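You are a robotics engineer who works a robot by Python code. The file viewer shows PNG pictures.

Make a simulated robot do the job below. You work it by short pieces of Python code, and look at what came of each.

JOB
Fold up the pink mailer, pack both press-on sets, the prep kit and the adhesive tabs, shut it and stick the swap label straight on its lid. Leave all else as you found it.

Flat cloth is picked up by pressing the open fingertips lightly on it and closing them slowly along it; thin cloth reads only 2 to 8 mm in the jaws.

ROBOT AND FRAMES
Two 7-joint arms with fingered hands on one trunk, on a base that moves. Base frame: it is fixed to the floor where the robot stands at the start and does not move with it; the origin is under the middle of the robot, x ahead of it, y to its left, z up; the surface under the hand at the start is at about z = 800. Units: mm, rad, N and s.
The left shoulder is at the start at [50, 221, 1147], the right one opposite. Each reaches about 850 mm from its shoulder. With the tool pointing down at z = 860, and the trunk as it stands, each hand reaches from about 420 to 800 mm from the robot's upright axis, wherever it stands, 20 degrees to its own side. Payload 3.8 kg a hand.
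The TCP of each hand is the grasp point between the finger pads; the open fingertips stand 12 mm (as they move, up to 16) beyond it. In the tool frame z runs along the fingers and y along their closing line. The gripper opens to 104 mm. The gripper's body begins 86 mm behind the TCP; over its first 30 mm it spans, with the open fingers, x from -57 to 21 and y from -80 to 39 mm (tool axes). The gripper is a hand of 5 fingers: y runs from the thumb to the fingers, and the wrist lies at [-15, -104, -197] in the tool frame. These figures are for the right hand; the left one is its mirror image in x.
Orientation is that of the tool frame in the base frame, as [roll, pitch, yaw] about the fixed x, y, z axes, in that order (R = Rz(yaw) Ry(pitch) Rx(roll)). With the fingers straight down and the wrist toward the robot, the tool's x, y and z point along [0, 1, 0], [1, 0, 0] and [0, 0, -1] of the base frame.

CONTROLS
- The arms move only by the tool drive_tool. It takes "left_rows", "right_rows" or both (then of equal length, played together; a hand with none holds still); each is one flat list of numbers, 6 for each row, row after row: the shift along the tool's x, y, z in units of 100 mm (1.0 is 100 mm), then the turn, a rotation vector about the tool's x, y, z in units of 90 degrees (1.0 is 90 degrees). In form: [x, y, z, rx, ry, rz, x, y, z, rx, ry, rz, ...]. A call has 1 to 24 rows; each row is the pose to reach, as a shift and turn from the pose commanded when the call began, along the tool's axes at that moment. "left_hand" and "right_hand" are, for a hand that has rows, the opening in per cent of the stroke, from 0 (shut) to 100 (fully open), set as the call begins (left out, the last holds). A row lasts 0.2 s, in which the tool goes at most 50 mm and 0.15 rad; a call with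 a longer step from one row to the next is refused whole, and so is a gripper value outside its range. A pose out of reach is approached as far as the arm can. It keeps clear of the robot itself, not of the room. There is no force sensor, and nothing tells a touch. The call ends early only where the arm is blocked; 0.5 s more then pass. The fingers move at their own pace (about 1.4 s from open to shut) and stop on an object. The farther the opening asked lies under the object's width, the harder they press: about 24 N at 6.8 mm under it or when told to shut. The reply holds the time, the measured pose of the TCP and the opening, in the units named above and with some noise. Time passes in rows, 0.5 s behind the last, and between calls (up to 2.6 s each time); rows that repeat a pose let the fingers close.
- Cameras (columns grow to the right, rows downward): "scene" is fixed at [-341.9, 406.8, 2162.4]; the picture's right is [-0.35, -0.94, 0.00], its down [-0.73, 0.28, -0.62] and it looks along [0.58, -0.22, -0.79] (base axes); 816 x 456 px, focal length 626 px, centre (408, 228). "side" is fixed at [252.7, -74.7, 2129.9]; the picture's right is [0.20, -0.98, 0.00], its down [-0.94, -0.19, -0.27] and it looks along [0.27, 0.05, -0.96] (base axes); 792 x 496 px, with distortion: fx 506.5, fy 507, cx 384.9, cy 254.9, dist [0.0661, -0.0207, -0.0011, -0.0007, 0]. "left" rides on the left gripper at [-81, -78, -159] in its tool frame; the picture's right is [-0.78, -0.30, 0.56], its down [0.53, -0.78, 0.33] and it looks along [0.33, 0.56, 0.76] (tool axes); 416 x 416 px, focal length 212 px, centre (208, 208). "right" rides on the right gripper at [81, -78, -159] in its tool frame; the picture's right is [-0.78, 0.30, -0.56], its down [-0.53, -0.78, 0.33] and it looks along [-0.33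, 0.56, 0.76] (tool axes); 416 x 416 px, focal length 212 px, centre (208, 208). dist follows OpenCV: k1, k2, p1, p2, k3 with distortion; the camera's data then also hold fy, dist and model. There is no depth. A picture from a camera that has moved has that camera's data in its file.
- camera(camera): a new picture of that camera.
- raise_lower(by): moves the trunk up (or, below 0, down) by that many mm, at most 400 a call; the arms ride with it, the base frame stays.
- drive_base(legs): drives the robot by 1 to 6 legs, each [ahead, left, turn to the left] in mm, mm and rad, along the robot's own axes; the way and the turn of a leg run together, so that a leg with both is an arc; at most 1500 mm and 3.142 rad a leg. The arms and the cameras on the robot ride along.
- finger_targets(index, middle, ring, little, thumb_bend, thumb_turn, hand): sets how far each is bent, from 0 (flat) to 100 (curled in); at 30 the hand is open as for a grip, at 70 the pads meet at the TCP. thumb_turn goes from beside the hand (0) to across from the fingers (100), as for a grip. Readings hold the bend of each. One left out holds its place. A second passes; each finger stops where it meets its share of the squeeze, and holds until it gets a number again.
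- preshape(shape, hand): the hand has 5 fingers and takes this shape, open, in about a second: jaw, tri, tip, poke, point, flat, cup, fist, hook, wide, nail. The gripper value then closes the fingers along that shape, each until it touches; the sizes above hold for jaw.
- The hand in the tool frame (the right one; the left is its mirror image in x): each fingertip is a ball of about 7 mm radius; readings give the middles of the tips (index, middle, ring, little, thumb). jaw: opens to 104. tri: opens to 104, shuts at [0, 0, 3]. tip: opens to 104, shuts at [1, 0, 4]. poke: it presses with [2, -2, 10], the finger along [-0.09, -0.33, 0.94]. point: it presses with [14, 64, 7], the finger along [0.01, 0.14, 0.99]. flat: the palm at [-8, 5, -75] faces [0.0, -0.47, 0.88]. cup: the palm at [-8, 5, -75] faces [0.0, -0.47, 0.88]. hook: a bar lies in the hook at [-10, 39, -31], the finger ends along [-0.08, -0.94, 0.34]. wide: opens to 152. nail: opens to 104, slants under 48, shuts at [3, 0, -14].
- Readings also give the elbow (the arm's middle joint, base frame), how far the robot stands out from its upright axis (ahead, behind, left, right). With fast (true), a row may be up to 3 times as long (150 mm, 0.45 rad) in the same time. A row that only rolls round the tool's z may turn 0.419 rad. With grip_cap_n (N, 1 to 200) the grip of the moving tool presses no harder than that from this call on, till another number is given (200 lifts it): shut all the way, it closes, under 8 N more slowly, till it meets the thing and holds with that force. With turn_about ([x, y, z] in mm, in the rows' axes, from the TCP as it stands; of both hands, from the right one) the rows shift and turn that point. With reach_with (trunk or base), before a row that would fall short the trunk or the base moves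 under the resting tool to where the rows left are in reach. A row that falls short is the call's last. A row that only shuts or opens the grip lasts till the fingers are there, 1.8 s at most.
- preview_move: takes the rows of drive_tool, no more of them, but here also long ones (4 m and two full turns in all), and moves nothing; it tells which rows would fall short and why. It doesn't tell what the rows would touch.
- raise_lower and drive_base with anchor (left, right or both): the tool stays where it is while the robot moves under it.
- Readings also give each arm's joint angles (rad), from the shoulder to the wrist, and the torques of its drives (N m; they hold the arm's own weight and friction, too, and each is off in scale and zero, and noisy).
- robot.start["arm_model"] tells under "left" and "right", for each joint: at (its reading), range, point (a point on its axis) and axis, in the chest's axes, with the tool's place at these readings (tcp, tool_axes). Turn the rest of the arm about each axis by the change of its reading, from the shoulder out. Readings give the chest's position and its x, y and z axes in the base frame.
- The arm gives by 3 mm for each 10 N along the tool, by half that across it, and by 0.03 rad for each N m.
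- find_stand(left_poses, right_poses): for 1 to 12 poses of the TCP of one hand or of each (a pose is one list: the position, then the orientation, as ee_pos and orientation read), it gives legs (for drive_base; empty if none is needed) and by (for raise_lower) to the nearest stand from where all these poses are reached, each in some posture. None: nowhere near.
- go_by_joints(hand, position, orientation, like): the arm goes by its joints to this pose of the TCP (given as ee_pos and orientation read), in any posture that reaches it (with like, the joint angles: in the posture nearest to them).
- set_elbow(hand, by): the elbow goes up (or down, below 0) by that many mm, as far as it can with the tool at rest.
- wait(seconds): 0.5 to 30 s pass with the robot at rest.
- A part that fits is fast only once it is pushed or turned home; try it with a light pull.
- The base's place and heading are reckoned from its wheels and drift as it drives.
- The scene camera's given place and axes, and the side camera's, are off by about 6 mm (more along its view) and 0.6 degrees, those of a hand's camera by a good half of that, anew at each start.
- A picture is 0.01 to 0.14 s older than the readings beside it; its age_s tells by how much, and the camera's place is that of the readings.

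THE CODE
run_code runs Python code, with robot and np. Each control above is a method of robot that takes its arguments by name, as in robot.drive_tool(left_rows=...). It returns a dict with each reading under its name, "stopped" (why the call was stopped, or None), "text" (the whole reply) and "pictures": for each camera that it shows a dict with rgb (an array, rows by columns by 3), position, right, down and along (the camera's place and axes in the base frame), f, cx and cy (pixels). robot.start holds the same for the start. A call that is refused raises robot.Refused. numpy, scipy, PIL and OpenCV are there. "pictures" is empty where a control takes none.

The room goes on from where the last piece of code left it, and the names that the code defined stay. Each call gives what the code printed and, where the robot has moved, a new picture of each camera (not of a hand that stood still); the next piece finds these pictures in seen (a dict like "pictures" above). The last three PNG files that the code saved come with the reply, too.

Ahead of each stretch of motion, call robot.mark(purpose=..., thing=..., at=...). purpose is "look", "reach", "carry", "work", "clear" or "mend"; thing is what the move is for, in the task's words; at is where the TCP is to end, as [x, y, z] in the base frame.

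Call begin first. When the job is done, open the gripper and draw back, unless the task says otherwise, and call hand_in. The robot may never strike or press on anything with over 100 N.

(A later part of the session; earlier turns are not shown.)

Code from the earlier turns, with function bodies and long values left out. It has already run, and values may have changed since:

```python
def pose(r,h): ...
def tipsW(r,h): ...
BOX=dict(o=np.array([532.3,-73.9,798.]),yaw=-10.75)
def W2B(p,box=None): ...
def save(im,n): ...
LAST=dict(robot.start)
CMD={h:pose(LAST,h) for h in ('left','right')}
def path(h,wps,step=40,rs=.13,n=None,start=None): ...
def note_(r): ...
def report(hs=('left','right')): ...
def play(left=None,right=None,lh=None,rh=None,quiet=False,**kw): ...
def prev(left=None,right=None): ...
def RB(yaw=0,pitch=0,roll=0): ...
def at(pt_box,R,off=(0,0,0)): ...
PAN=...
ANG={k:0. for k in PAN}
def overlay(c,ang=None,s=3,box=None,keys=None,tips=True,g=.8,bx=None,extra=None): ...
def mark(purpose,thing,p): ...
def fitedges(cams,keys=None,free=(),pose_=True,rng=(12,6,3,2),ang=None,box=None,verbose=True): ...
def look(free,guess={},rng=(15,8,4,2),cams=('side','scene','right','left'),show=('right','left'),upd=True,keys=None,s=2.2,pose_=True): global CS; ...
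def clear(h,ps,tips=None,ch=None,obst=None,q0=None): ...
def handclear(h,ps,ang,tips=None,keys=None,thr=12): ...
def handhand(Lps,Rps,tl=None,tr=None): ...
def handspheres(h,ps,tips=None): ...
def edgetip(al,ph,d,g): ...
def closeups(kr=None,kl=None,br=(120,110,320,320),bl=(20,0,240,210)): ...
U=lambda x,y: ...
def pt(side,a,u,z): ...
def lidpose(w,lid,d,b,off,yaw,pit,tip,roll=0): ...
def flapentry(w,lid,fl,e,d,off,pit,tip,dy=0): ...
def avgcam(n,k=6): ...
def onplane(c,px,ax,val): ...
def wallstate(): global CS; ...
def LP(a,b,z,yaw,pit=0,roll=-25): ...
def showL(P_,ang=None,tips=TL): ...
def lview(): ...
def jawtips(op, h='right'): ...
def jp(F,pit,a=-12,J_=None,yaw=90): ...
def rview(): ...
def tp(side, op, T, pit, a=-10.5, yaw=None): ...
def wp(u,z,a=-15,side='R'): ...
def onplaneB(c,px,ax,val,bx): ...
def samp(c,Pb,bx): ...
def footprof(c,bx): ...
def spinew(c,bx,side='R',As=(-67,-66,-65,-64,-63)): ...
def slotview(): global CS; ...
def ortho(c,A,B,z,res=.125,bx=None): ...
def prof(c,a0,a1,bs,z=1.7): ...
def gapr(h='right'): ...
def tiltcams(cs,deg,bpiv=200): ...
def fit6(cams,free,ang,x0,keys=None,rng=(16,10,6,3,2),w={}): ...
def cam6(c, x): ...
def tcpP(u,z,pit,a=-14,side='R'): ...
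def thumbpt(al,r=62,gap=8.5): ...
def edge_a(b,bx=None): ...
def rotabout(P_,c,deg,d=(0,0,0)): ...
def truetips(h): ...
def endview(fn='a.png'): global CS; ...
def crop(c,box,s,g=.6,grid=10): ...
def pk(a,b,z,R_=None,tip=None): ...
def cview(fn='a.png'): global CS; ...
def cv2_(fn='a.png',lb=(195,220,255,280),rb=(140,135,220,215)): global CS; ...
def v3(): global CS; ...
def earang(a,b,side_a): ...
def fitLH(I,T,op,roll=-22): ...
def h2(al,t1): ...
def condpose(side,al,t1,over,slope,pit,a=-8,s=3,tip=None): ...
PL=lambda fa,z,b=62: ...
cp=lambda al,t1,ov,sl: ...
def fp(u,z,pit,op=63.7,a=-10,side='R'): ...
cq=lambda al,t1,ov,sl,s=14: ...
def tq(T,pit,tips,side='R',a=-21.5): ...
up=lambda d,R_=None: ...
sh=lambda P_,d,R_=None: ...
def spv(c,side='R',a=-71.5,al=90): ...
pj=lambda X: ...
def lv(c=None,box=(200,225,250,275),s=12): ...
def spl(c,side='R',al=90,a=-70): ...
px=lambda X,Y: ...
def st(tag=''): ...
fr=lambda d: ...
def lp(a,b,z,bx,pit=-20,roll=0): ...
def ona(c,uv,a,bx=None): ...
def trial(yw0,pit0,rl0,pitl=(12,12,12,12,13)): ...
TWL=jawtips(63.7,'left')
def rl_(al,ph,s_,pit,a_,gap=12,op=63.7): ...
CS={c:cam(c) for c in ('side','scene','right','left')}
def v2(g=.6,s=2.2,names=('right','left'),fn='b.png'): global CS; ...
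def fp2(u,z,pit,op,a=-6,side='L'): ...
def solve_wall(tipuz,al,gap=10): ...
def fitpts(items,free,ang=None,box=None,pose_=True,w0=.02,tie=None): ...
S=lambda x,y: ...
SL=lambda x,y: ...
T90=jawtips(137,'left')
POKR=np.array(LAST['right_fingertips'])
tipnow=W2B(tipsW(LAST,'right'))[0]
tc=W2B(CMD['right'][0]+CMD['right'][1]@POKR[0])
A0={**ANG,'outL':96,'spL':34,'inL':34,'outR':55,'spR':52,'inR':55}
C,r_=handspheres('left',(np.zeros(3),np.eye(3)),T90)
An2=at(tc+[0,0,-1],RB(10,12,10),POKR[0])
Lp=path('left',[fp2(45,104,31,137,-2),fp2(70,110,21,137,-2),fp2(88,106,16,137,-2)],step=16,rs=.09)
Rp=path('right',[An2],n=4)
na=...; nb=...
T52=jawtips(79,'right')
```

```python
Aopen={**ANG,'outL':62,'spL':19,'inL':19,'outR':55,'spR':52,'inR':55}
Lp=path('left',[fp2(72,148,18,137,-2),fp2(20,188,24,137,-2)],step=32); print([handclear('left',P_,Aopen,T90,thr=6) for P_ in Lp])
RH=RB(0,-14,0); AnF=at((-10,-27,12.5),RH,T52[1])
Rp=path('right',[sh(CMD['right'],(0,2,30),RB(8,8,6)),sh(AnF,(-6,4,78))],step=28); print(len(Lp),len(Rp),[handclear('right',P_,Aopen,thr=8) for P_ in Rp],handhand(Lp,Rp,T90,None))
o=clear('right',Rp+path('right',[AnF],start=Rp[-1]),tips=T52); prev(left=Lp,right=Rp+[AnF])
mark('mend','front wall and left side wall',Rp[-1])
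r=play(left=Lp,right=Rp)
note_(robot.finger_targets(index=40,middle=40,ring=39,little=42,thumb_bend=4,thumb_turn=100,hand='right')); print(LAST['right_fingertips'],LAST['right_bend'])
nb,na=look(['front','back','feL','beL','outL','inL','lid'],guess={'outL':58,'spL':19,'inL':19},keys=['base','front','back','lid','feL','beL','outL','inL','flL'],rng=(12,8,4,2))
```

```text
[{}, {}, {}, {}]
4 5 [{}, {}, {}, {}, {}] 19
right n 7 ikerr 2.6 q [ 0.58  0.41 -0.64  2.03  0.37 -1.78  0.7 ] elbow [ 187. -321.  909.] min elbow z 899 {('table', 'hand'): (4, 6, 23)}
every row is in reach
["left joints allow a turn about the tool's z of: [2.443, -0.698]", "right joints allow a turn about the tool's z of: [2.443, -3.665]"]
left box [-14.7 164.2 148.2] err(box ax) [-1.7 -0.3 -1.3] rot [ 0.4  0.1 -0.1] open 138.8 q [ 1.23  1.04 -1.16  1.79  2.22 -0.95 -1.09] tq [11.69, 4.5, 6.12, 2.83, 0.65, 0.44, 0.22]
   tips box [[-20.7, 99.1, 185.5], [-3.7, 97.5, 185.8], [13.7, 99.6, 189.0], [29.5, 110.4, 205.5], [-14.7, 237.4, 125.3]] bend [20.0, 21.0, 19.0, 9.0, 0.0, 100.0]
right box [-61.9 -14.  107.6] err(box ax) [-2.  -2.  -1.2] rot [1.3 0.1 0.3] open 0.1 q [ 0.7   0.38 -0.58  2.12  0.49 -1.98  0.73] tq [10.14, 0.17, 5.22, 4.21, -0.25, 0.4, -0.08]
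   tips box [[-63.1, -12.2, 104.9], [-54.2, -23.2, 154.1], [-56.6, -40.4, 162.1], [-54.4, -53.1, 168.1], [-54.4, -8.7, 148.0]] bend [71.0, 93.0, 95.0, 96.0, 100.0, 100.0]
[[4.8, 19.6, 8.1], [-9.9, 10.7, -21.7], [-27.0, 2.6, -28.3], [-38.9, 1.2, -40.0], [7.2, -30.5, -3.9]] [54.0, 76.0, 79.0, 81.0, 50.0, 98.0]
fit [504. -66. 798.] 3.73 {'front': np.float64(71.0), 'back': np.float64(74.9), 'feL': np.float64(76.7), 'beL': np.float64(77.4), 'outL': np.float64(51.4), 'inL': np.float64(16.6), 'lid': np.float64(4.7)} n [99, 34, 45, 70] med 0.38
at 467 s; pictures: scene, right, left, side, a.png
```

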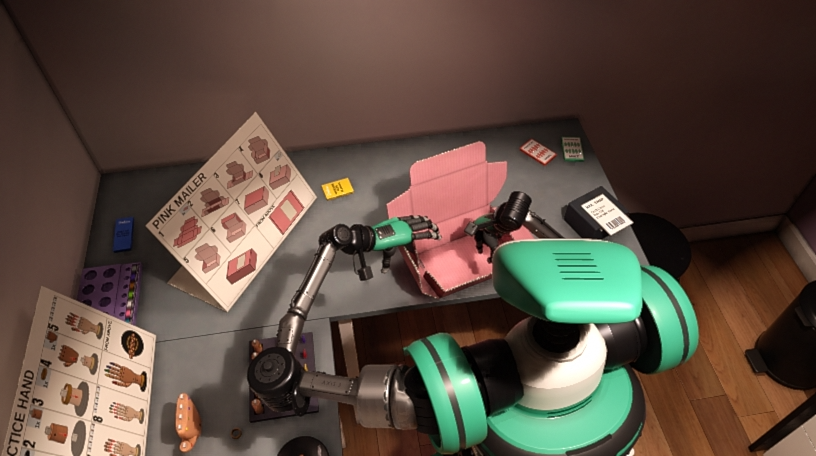

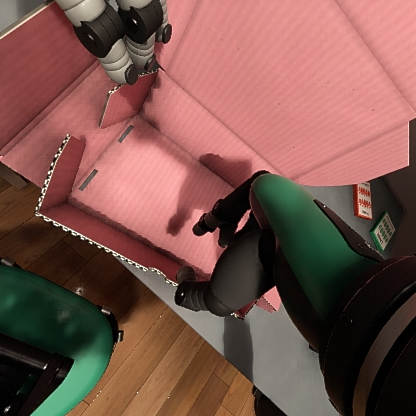

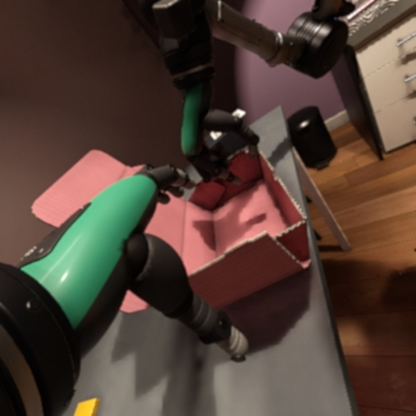

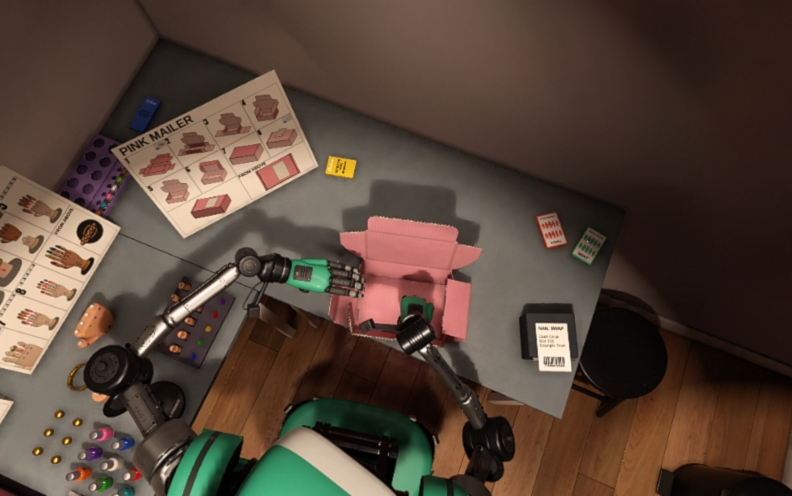

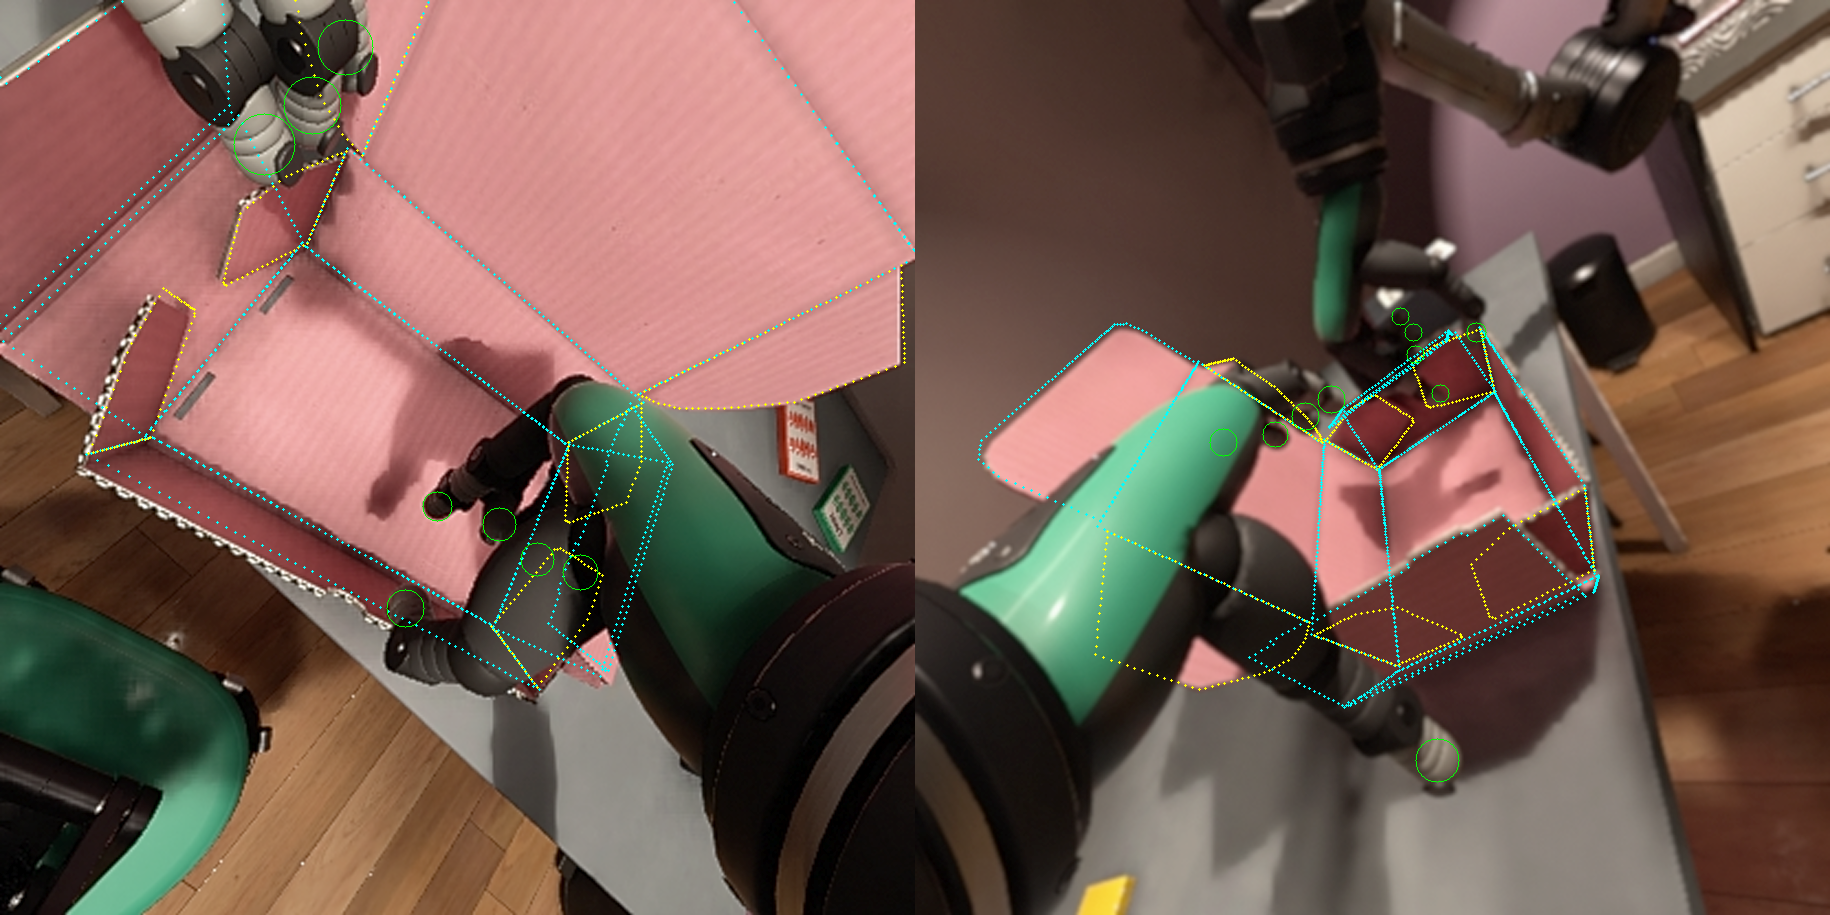

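```python
BOX.update(o=np.array([502.5,-66.5,798.]),yaw=3.7)
Aopen={**ANG,'outL':52,'spL':18,'inL':18}
Lp=path('left',[fp2(-20,168,28,63.7,-4),fp2(-74,160,33,63.7,-4),fp2(-74,114,35,63.7,-4)],step=22); print([handclear('left',P_,Aopen,TWL,thr=8) for P_ in Lp])
AnF=at((-10,-27,12.5),RH,T52[1])
Rp=[CMD['right']]*3+path('right',[sh(AnF,(0,0,10))],step=18)+[sh(AnF,(0,0,3)),sh(AnF,(0,0,-3)),sh(AnF,(0,0,-7))]
print(len(Lp),len(Rp))
r=play(left=Lp,right=Rp,lh=42)
nb,na=look(['front','back','feL','beL','outL','inL','lid'],keys=['base','front','back','lid','feL','beL','outL','inL','flL'],rng=(8,4,2))
```

```text
[{}, {}, {}, {}, {}, {}]
6 10
["left joints allow a turn about the tool's z of: [2.094, -0.873]", "right joints allow a turn about the tool's z of: [0.524, -3.665]"]
left box [-17.  230.2  97.4] err(box ax) [-2.   1.  -0.4] rot [ 0.2 -0.  -0.1] open 63.9 q [ 0.94  1.11 -1.01  1.62  2.53 -1.06 -1.55] tq [11.62, 6.1, 5.49, 3.99, 0.9, -0.19, 0.2]
   tips box [[-21.9, 195.4, 115.5], [-6.3, 195.8, 115.9], [10.2, 197.1, 120.0], [24.9, 202.9, 130.5], [-17.2, 261.9, 71.7]] bend [45.0, 45.0, 45.0, 46.0, 45.0, 99.0]
right box [-55.9 -15.4  27. ] err(box ax) [-2.   0.6  3.2] rot [ 1.2 -1.1  0.3] open 107.0 q [ 0.56  0.43 -0.65  2.04  0.38 -1.73  0.71] tq [6.25, 2.11, 3.23, 1.55, -0.26, 0.16, -0.02]
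   tips box [[-10.5, -8.5, 13.7], [-12.3, -25.7, 12.6], [-9.1, -42.4, 16.1], [-31.8, -65.2, 32.7], [-126.6, -14.7, 48.1]] bend [39.0, 41.0, 39.0, 59.0, 12.0, 96.0]
fit [509.7 -65.8 798. ] 4.8 {'front': np.float64(71.9), 'back': np.float64(72.3), 'feL': np.float64(76.2), 'beL': np.float64(76.3), 'outL': np.float64(52.3), 'inL': np.float64(14.9), 'lid': np.float64(7.4)} n [107, 56, 43, 10] med 0.34
at 470 s; pictures: scene, right, left, side, a.png
```

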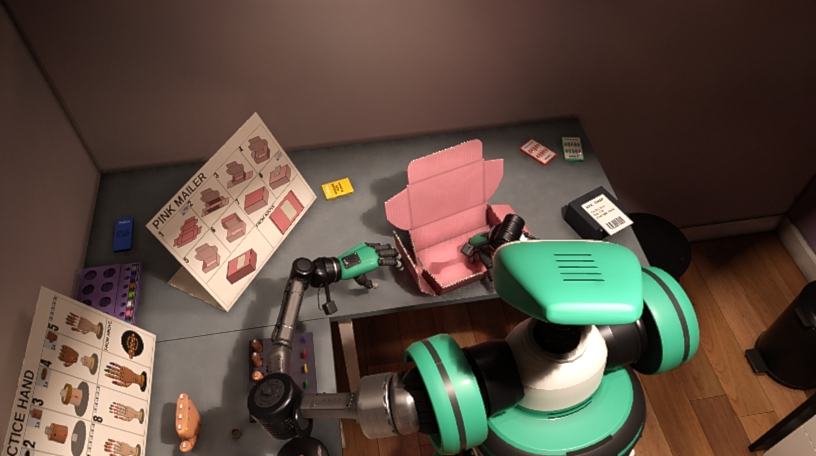

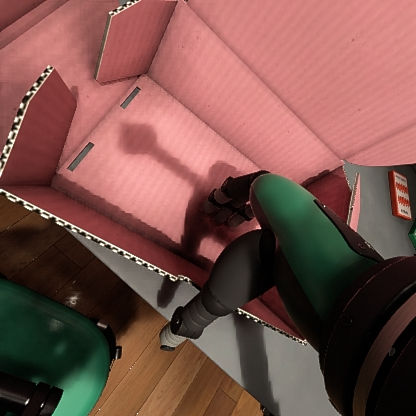

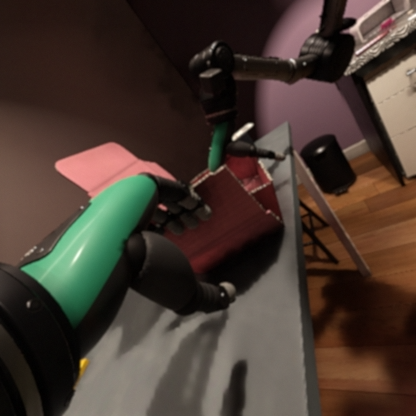

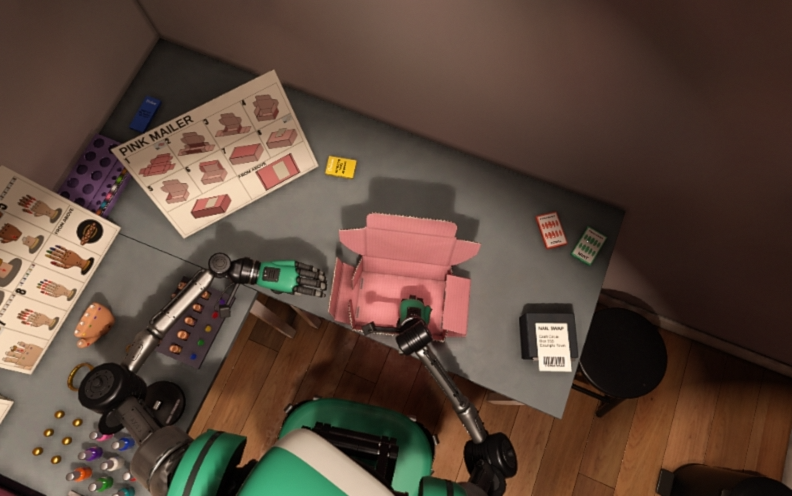

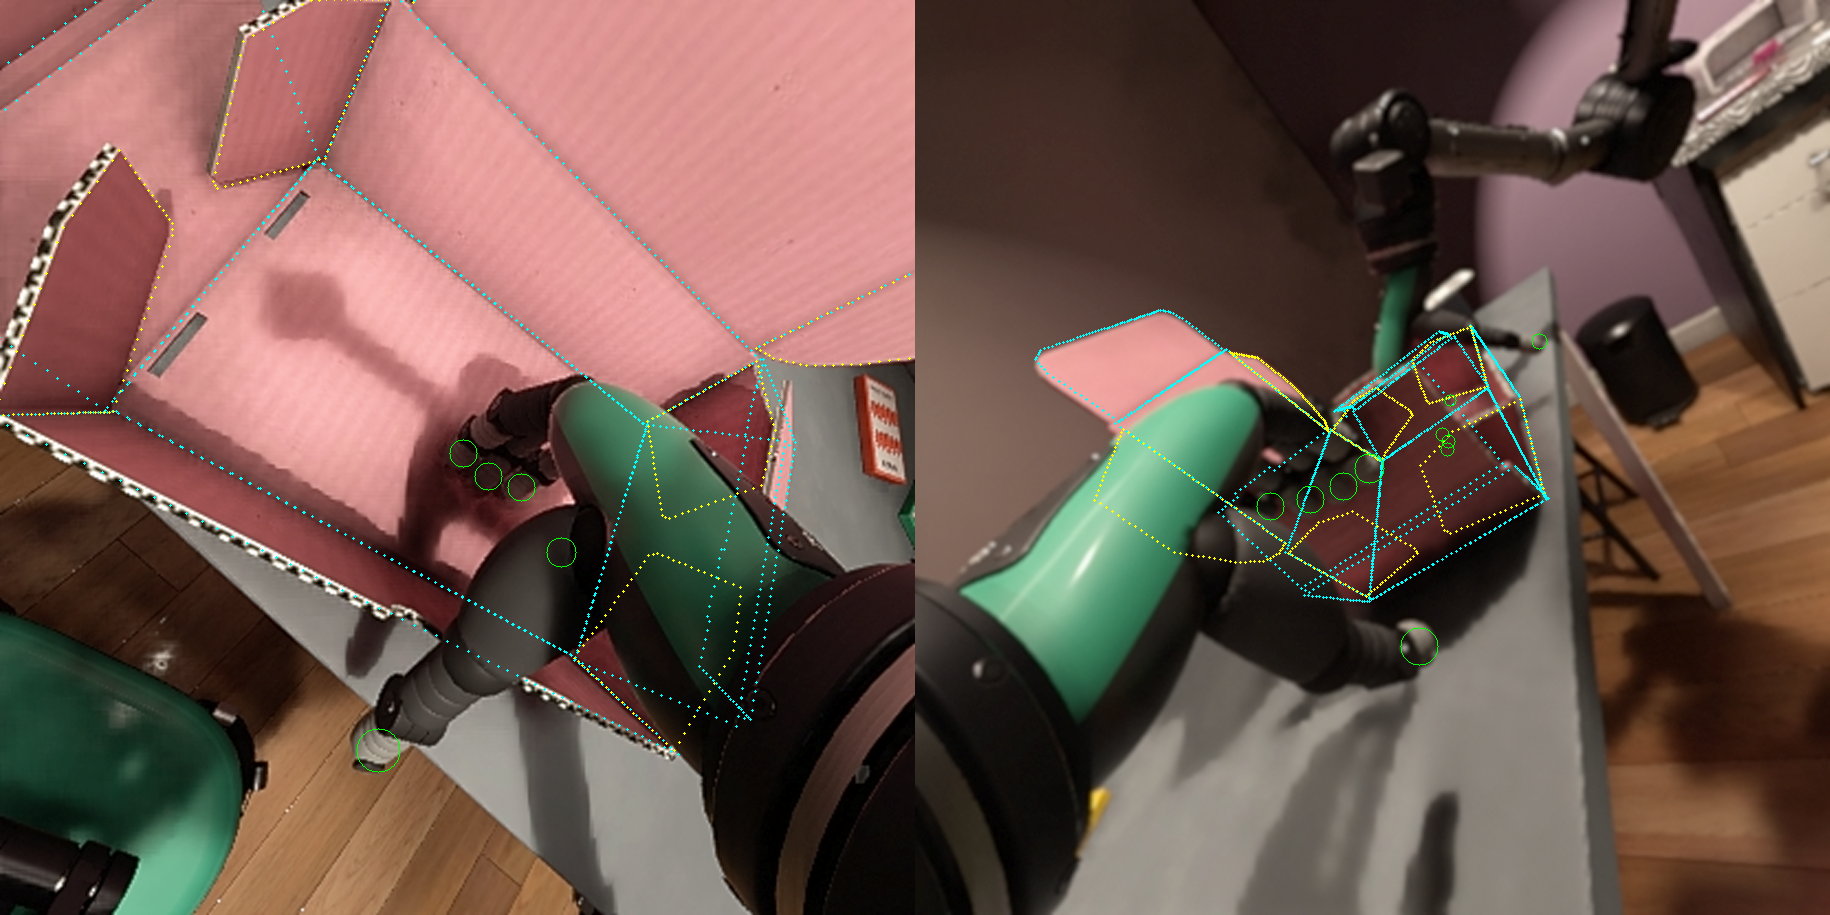

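```python
mark('work','front wall',sh(CMD['right'],(0,0,-4)))
r=play(right=[sh(CMD['right'],(0,0,-4))],quiet=True)
note_(robot.finger_targets(thumb_bend=44,hand='right')); report(['right'])
nb,na=look(['front','back','feL','beL','outL','inL','lid'],guess={'front':83},keys=['base','front','back','lid','feL','beL','outL','inL','flL'],rng=(10,6,3,2))
```

```text
["right joints allow a turn about the tool's z of: [0.524, -3.665]"]
right box [-58.8 -13.6  26. ] err(box ax) [2.6 1.4 6.2] rot [ 1.4 -2.1  0.2] open 89.5 q [ 0.56  0.43 -0.65  2.04  0.37 -1.7   0.71] tq [2.09, 1.58, -0.27, -0.47, 1.19, -1.16, -0.13]
   tips box [[-12.8, -8.0, 12.7], [-14.9, -24.9, 13.0], [-12.4, -41.6, 15.9], [-13.4, -56.1, 29.1], [-115.0, -13.4, 36.0]] bend [40.0, 41.0, 39.0, 43.0, 33.0, 98.0]
fit [503.  -63.3 798. ] 4.19 {'front': np.float64(88.4), 'back': np.float64(68.4), 'feL': np.float64(88.5), 'beL': np.float64(80.9), 'outL': np.float64(59.4), 'inL': np.float64(-2.2), 'lid': np.float64(7.5)} n [88, 58, 47, 19] med 0.33
at 472 s; pictures: scene, right, side, a.png
```

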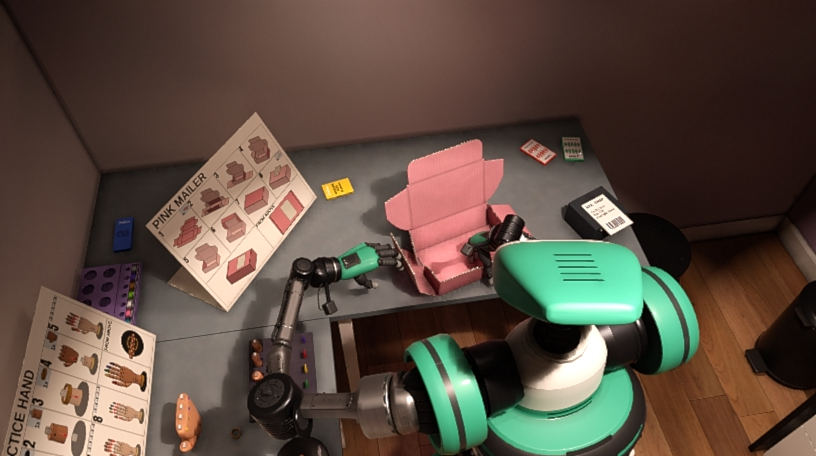

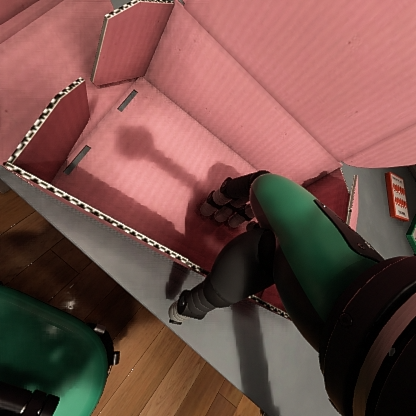

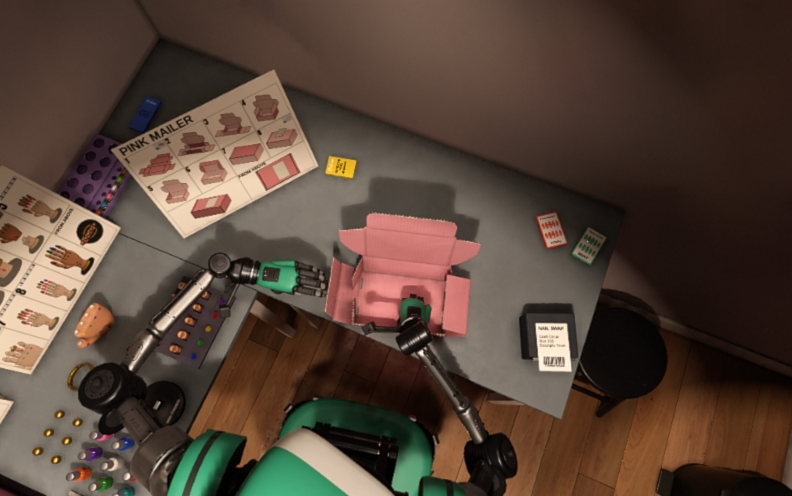

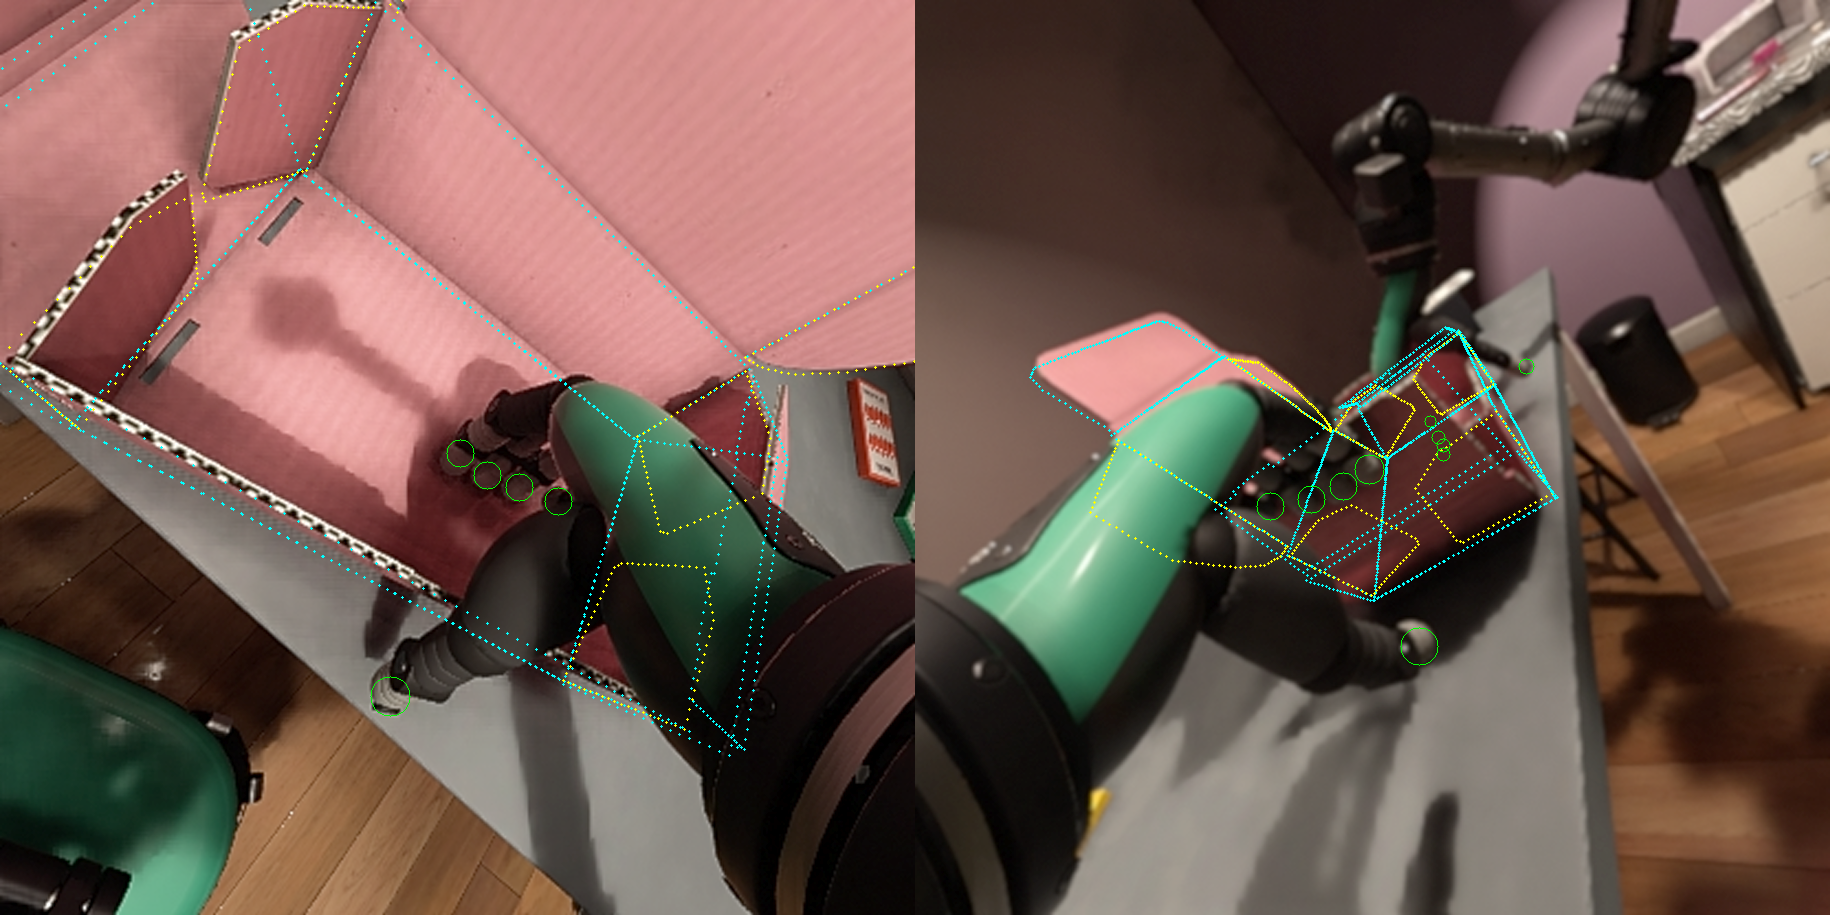

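```python
BOX.update(o=np.array([509.7,-65.8,798.]),yaw=4.8); ANG.update(front=92,back=72,feL=80,beL=76,outL=52,spL=17,inL=17,lid=7)
CS={c:avgcam(c,4) for c in ('side','scene','right','left')}
nb,na=fitedges(list(CS.values()),free=['front','back','feL','beL','outL','inL','lid'],keys=['base','front','back','lid','feL','beL','outL','inL','flL'],rng=(4,3,2))
save(np.hstack([overlay(CS['right'],na,s=3,bx=nb,box=(0,0,330,330)),overlay(CS['side'],na,s=6,bx=nb,box=(320,200,480,365))]),'a.png')
cR=CS['right']
it=[(cR,'base',(-53,111.9),S(147,380)),(cR,'base',(-25,111.9),S(195,323)),(cR,'base',(25,111.9),S(263,242)),(cR,'base',(53,111.9),S(298,201)),(cR,'front',(-147,115.5),S(12,362))]
print(PAN['front'][3])
fitpts(it,['front'],ang=na,box=nb);
```

```text
fit [510.3 -64.8 798. ] 5.42 {'front': np.float64(90.3), 'back': np.float64(70.7), 'feL': np.float64(83.0), 'beL': np.float64(78.4), 'outL': np.float64(53.9), 'inL': np.float64(12.5), 'lid': np.float64(9.0)} n [67, 53, 37, 5] med 0.38
[(-74.2, -115.5), (-147.5, -115.5), (-147.5, 115.5), (-74.2, 115.5)]
[510.8 -64.3 798. ] 4.89 {'front': 84.4} res [ 1.  -0.4 -0.3  0.8  0.1 -0.2 -0.7  0.3 -0.2 -0.2]
at 472 s; pictures: a.png
```

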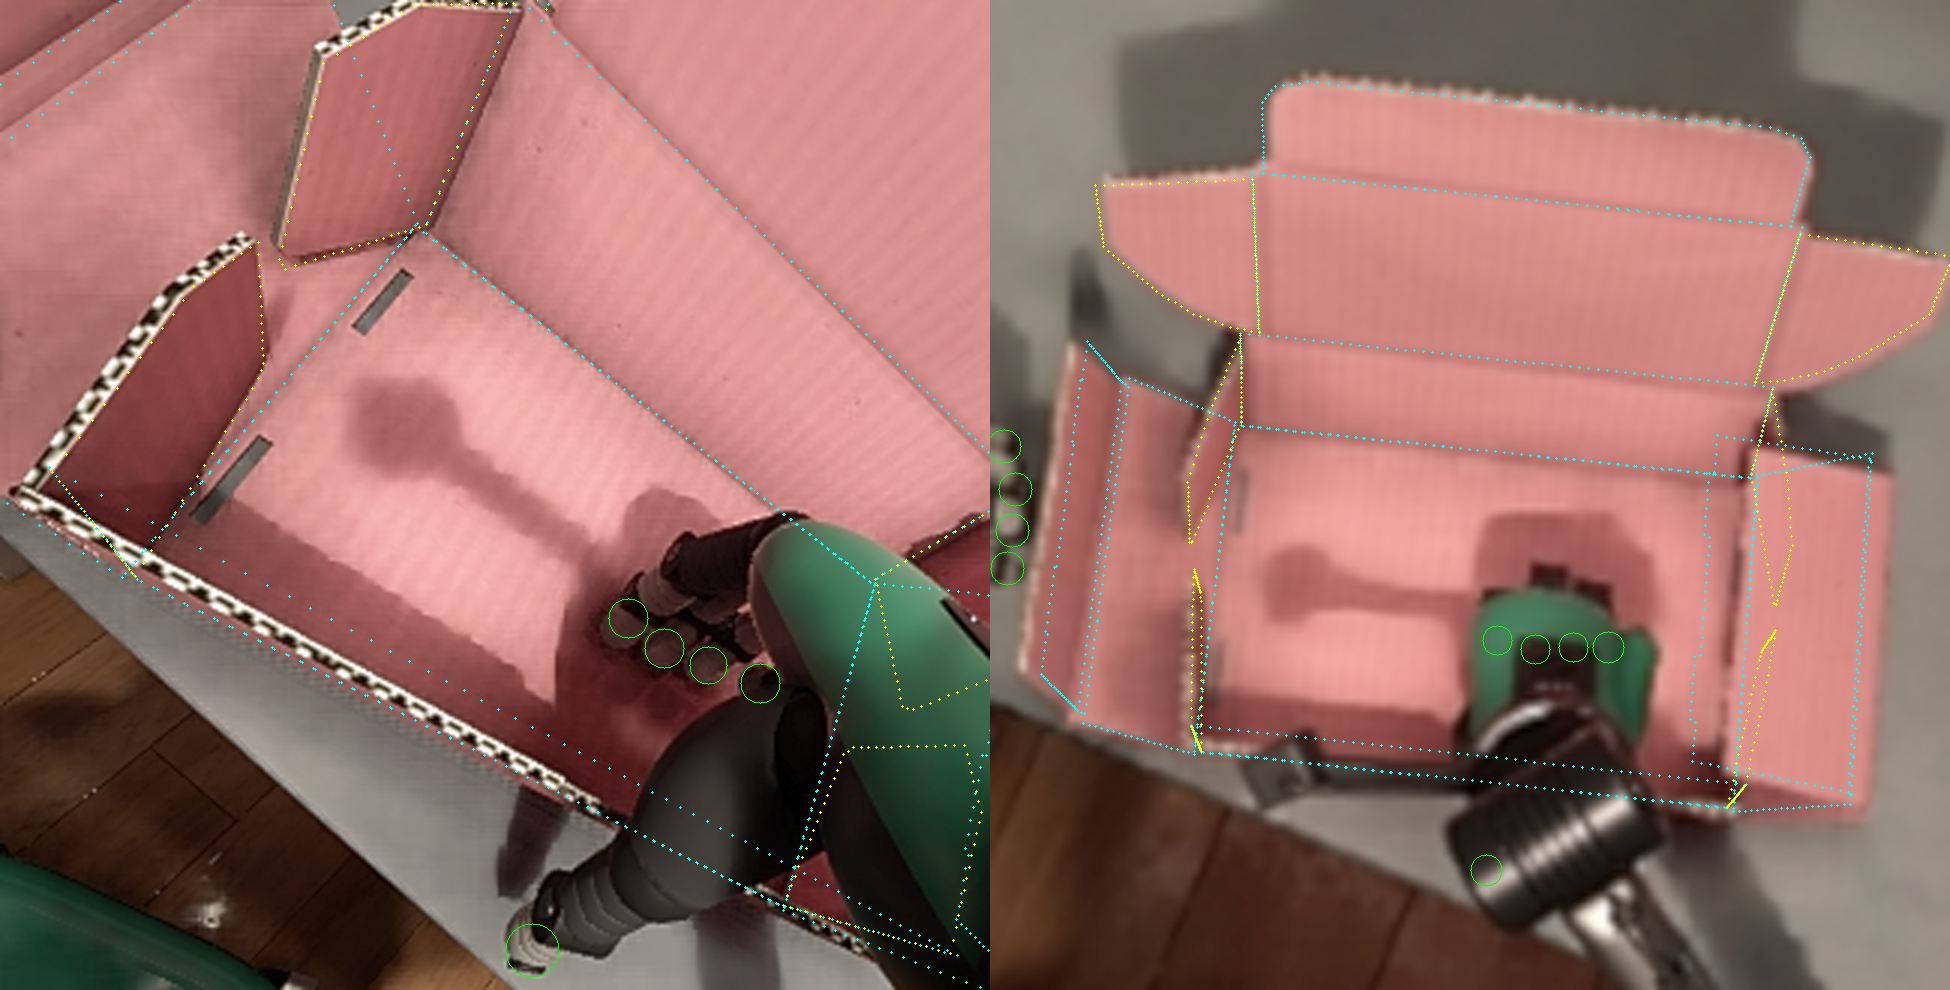

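```python
BOX.update(o=np.array([510.5,-64.6,798.]),yaw=5.0); ANG.update(front=88,back=71,feL=82,beL=78)
note_(robot.finger_targets(thumb_bend=31,hand='right')); print(LAST['right_bend'],W2B(tipsW(LAST,'right'))[4].round(1))
off=np.array([0,-1.5,1.])
Lp=path('left',[rl_(60,32,49,37,-5),rl_(74,34,48,38,-5),sh(rl_(88,40,48,38,-5),off),sh(rl_(90,62,48,36,-5),off)],step=15); print(len(Lp),handhand(Lp,[pose(LAST,'right')],TWL,None))
mark('work','left side wall',Lp[-1])
r=play(left=Lp)
v2(); ANG.update(outL=90,spL=30,inL=30,feL=91,beL=91)
save(np.hstack([overlay(CS[c],s=2.2) for c in ('right','left')]),'a.png')
```

```text
[40.0, 40.0, 39.0, 43.0, 32.0, 99.0] [-113.3  -17.1   34.2]
9 62
["left joints allow a turn about the tool's z of: [2.269, -0.524]"]
left box [-16.6 112.3  94. ] err(box ax) [-0.6  1.4 -0.7] rot [-0.1 -0.2 -0.4] open 63.6 q [ 1.03  0.9  -1.14  1.66  2.4  -0.81 -1.41] tq [11.33, 2.92, 4.8, 3.56, 0.53, 0.1, 0.31]
   tips box [[-21.6, 77.9, 112.9], [-6.1, 79.5, 113.8], [11.4, 79.8, 117.8], [25.2, 85.6, 127.8], [-16.6, 143.4, 67.6]] bend [45.0, 46.0, 45.0, 46.0, 45.0, 99.0]
at 476 s; pictures: scene, right, left, side, b.png, a.png
```

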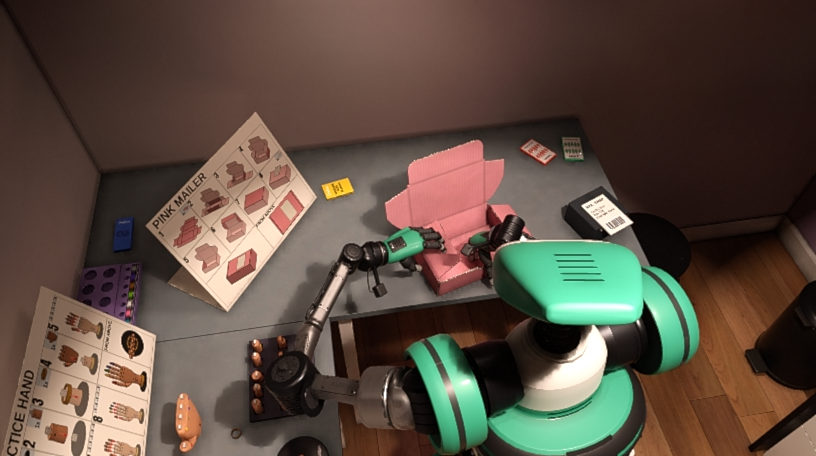

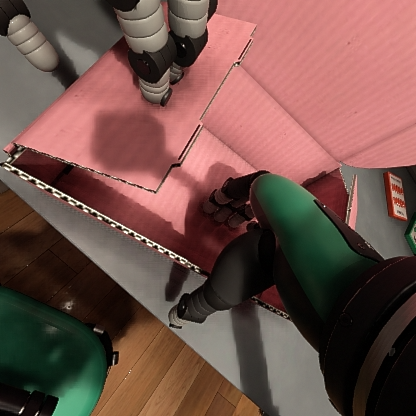

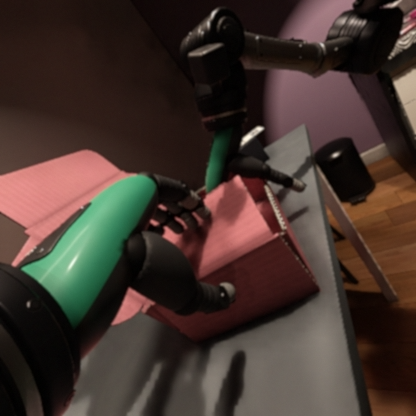

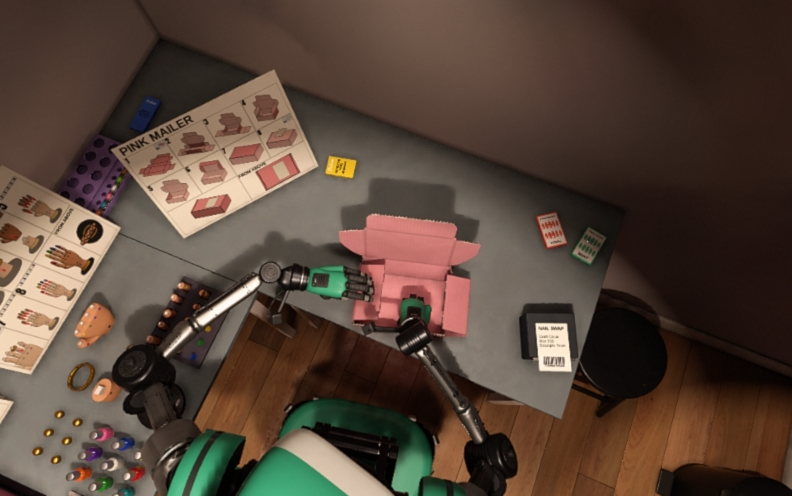

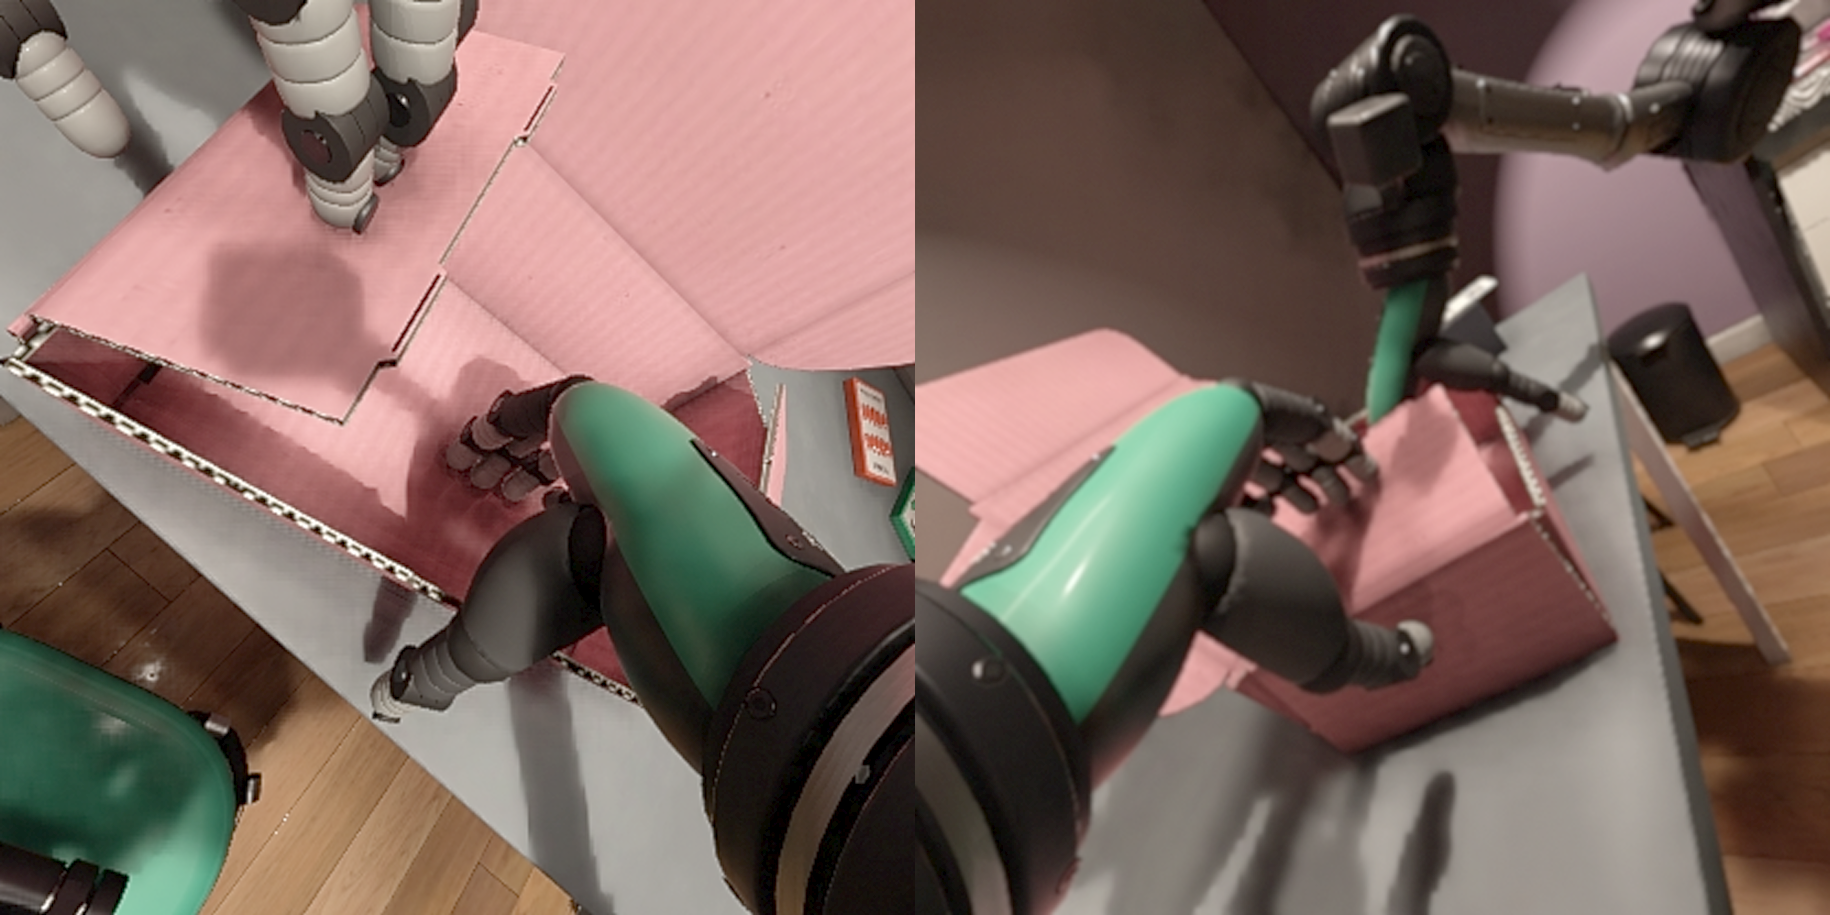

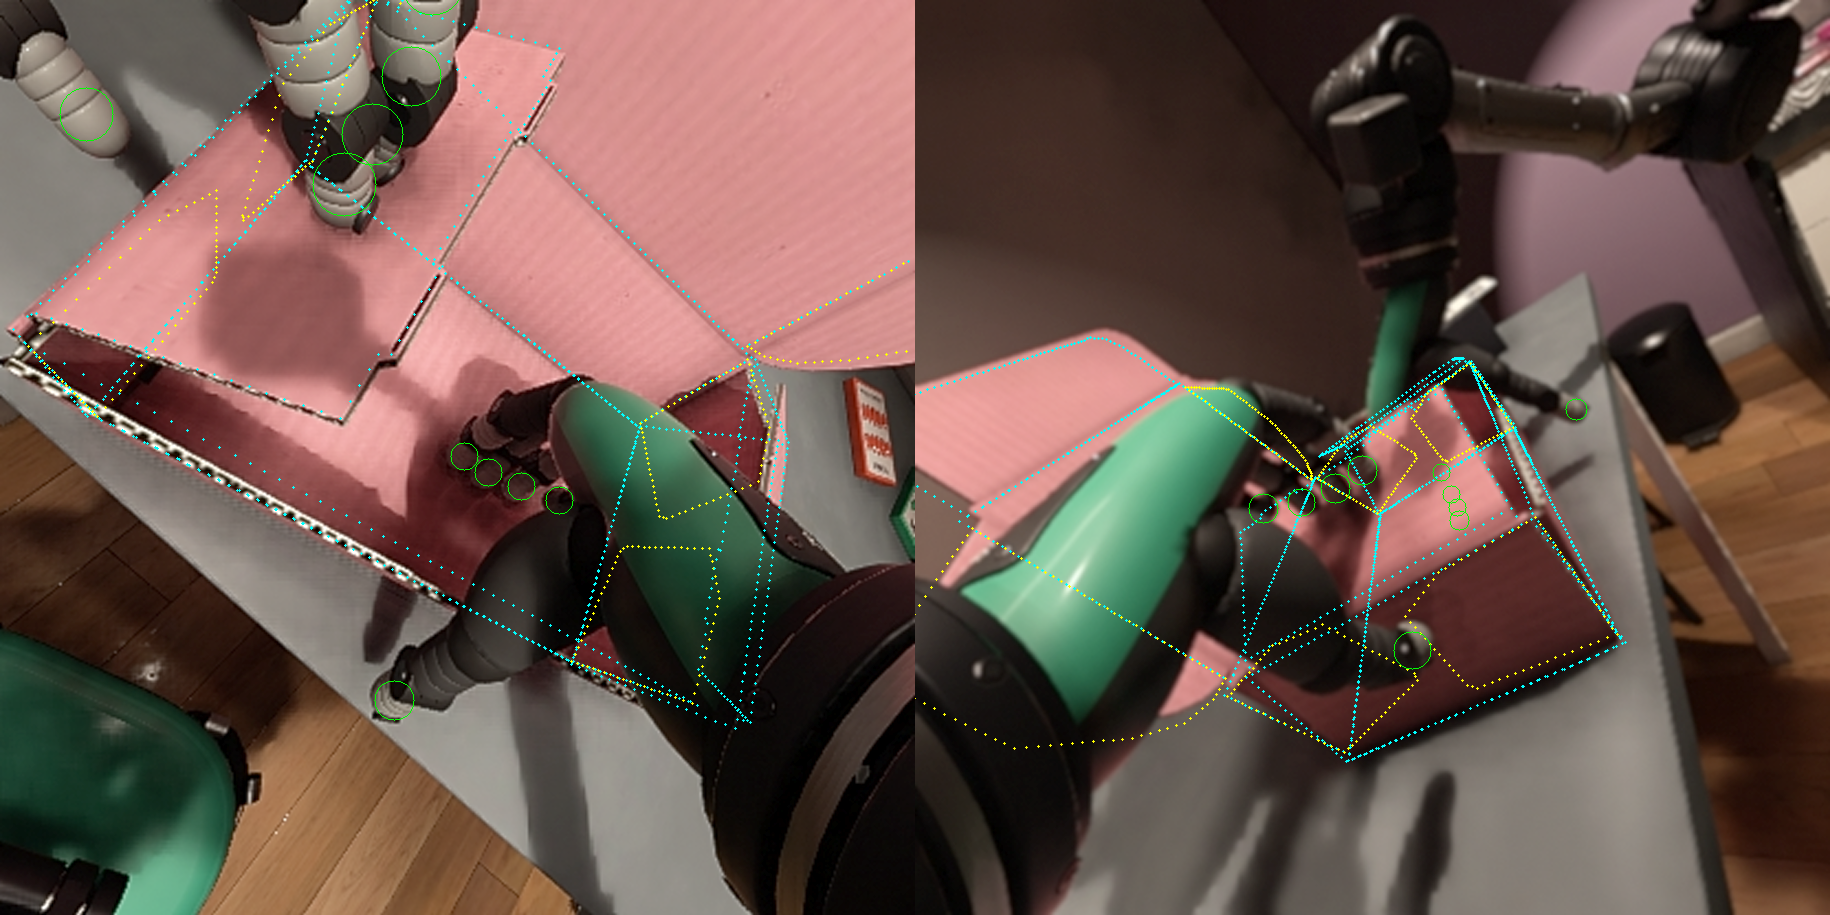

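```python
Lp=path('left',[sh(rl_(90,80,48,35,-4),off),rl_(90,100,47,31,-4,gap=11)],step=10,rs=.06); print(len(Lp),W2B(Lp[-1][0]+TWL@Lp[-1][1].T).round(0))
r=play(left=Lp)
v2(); ANG.update(outL=90,spL=50,inL=50,front=85)
save(np.hstack([overlay(CS[c],s=2.2) for c in ('right','left')]),'a.png')
```

```text
4 [[-21.  63.  78.]
 [ -4.  63.  78.]
 [ 13.  64.  82.]
 [ 28.  73.  95.]
 [-15. 132.  38.]]
["left joints allow a turn about the tool's z of: [2.269, -0.524]"]
left box [-17.3 103.2  72.7] err(box ax) [-2.3  2.5  7.9] rot [-1.3 -0.6 -0.1] open 66.0 q [ 1.05  0.86 -1.19  1.64  2.31 -0.78 -1.36] tq [5.76, 2.27, -0.41, 2.23, -1.42, -0.24, 0.15]
   tips box [[-22.9, 67.1, 91.0], [-5.5, 65.6, 93.1], [10.8, 69.3, 94.5], [24.4, 74.5, 104.9], [-17.3, 136.0, 48.4]] bend [45.0, 43.0, 45.0, 46.0, 45.0, 99.0]
at 478 s; pictures: scene, left, side, b.png, a.png
```

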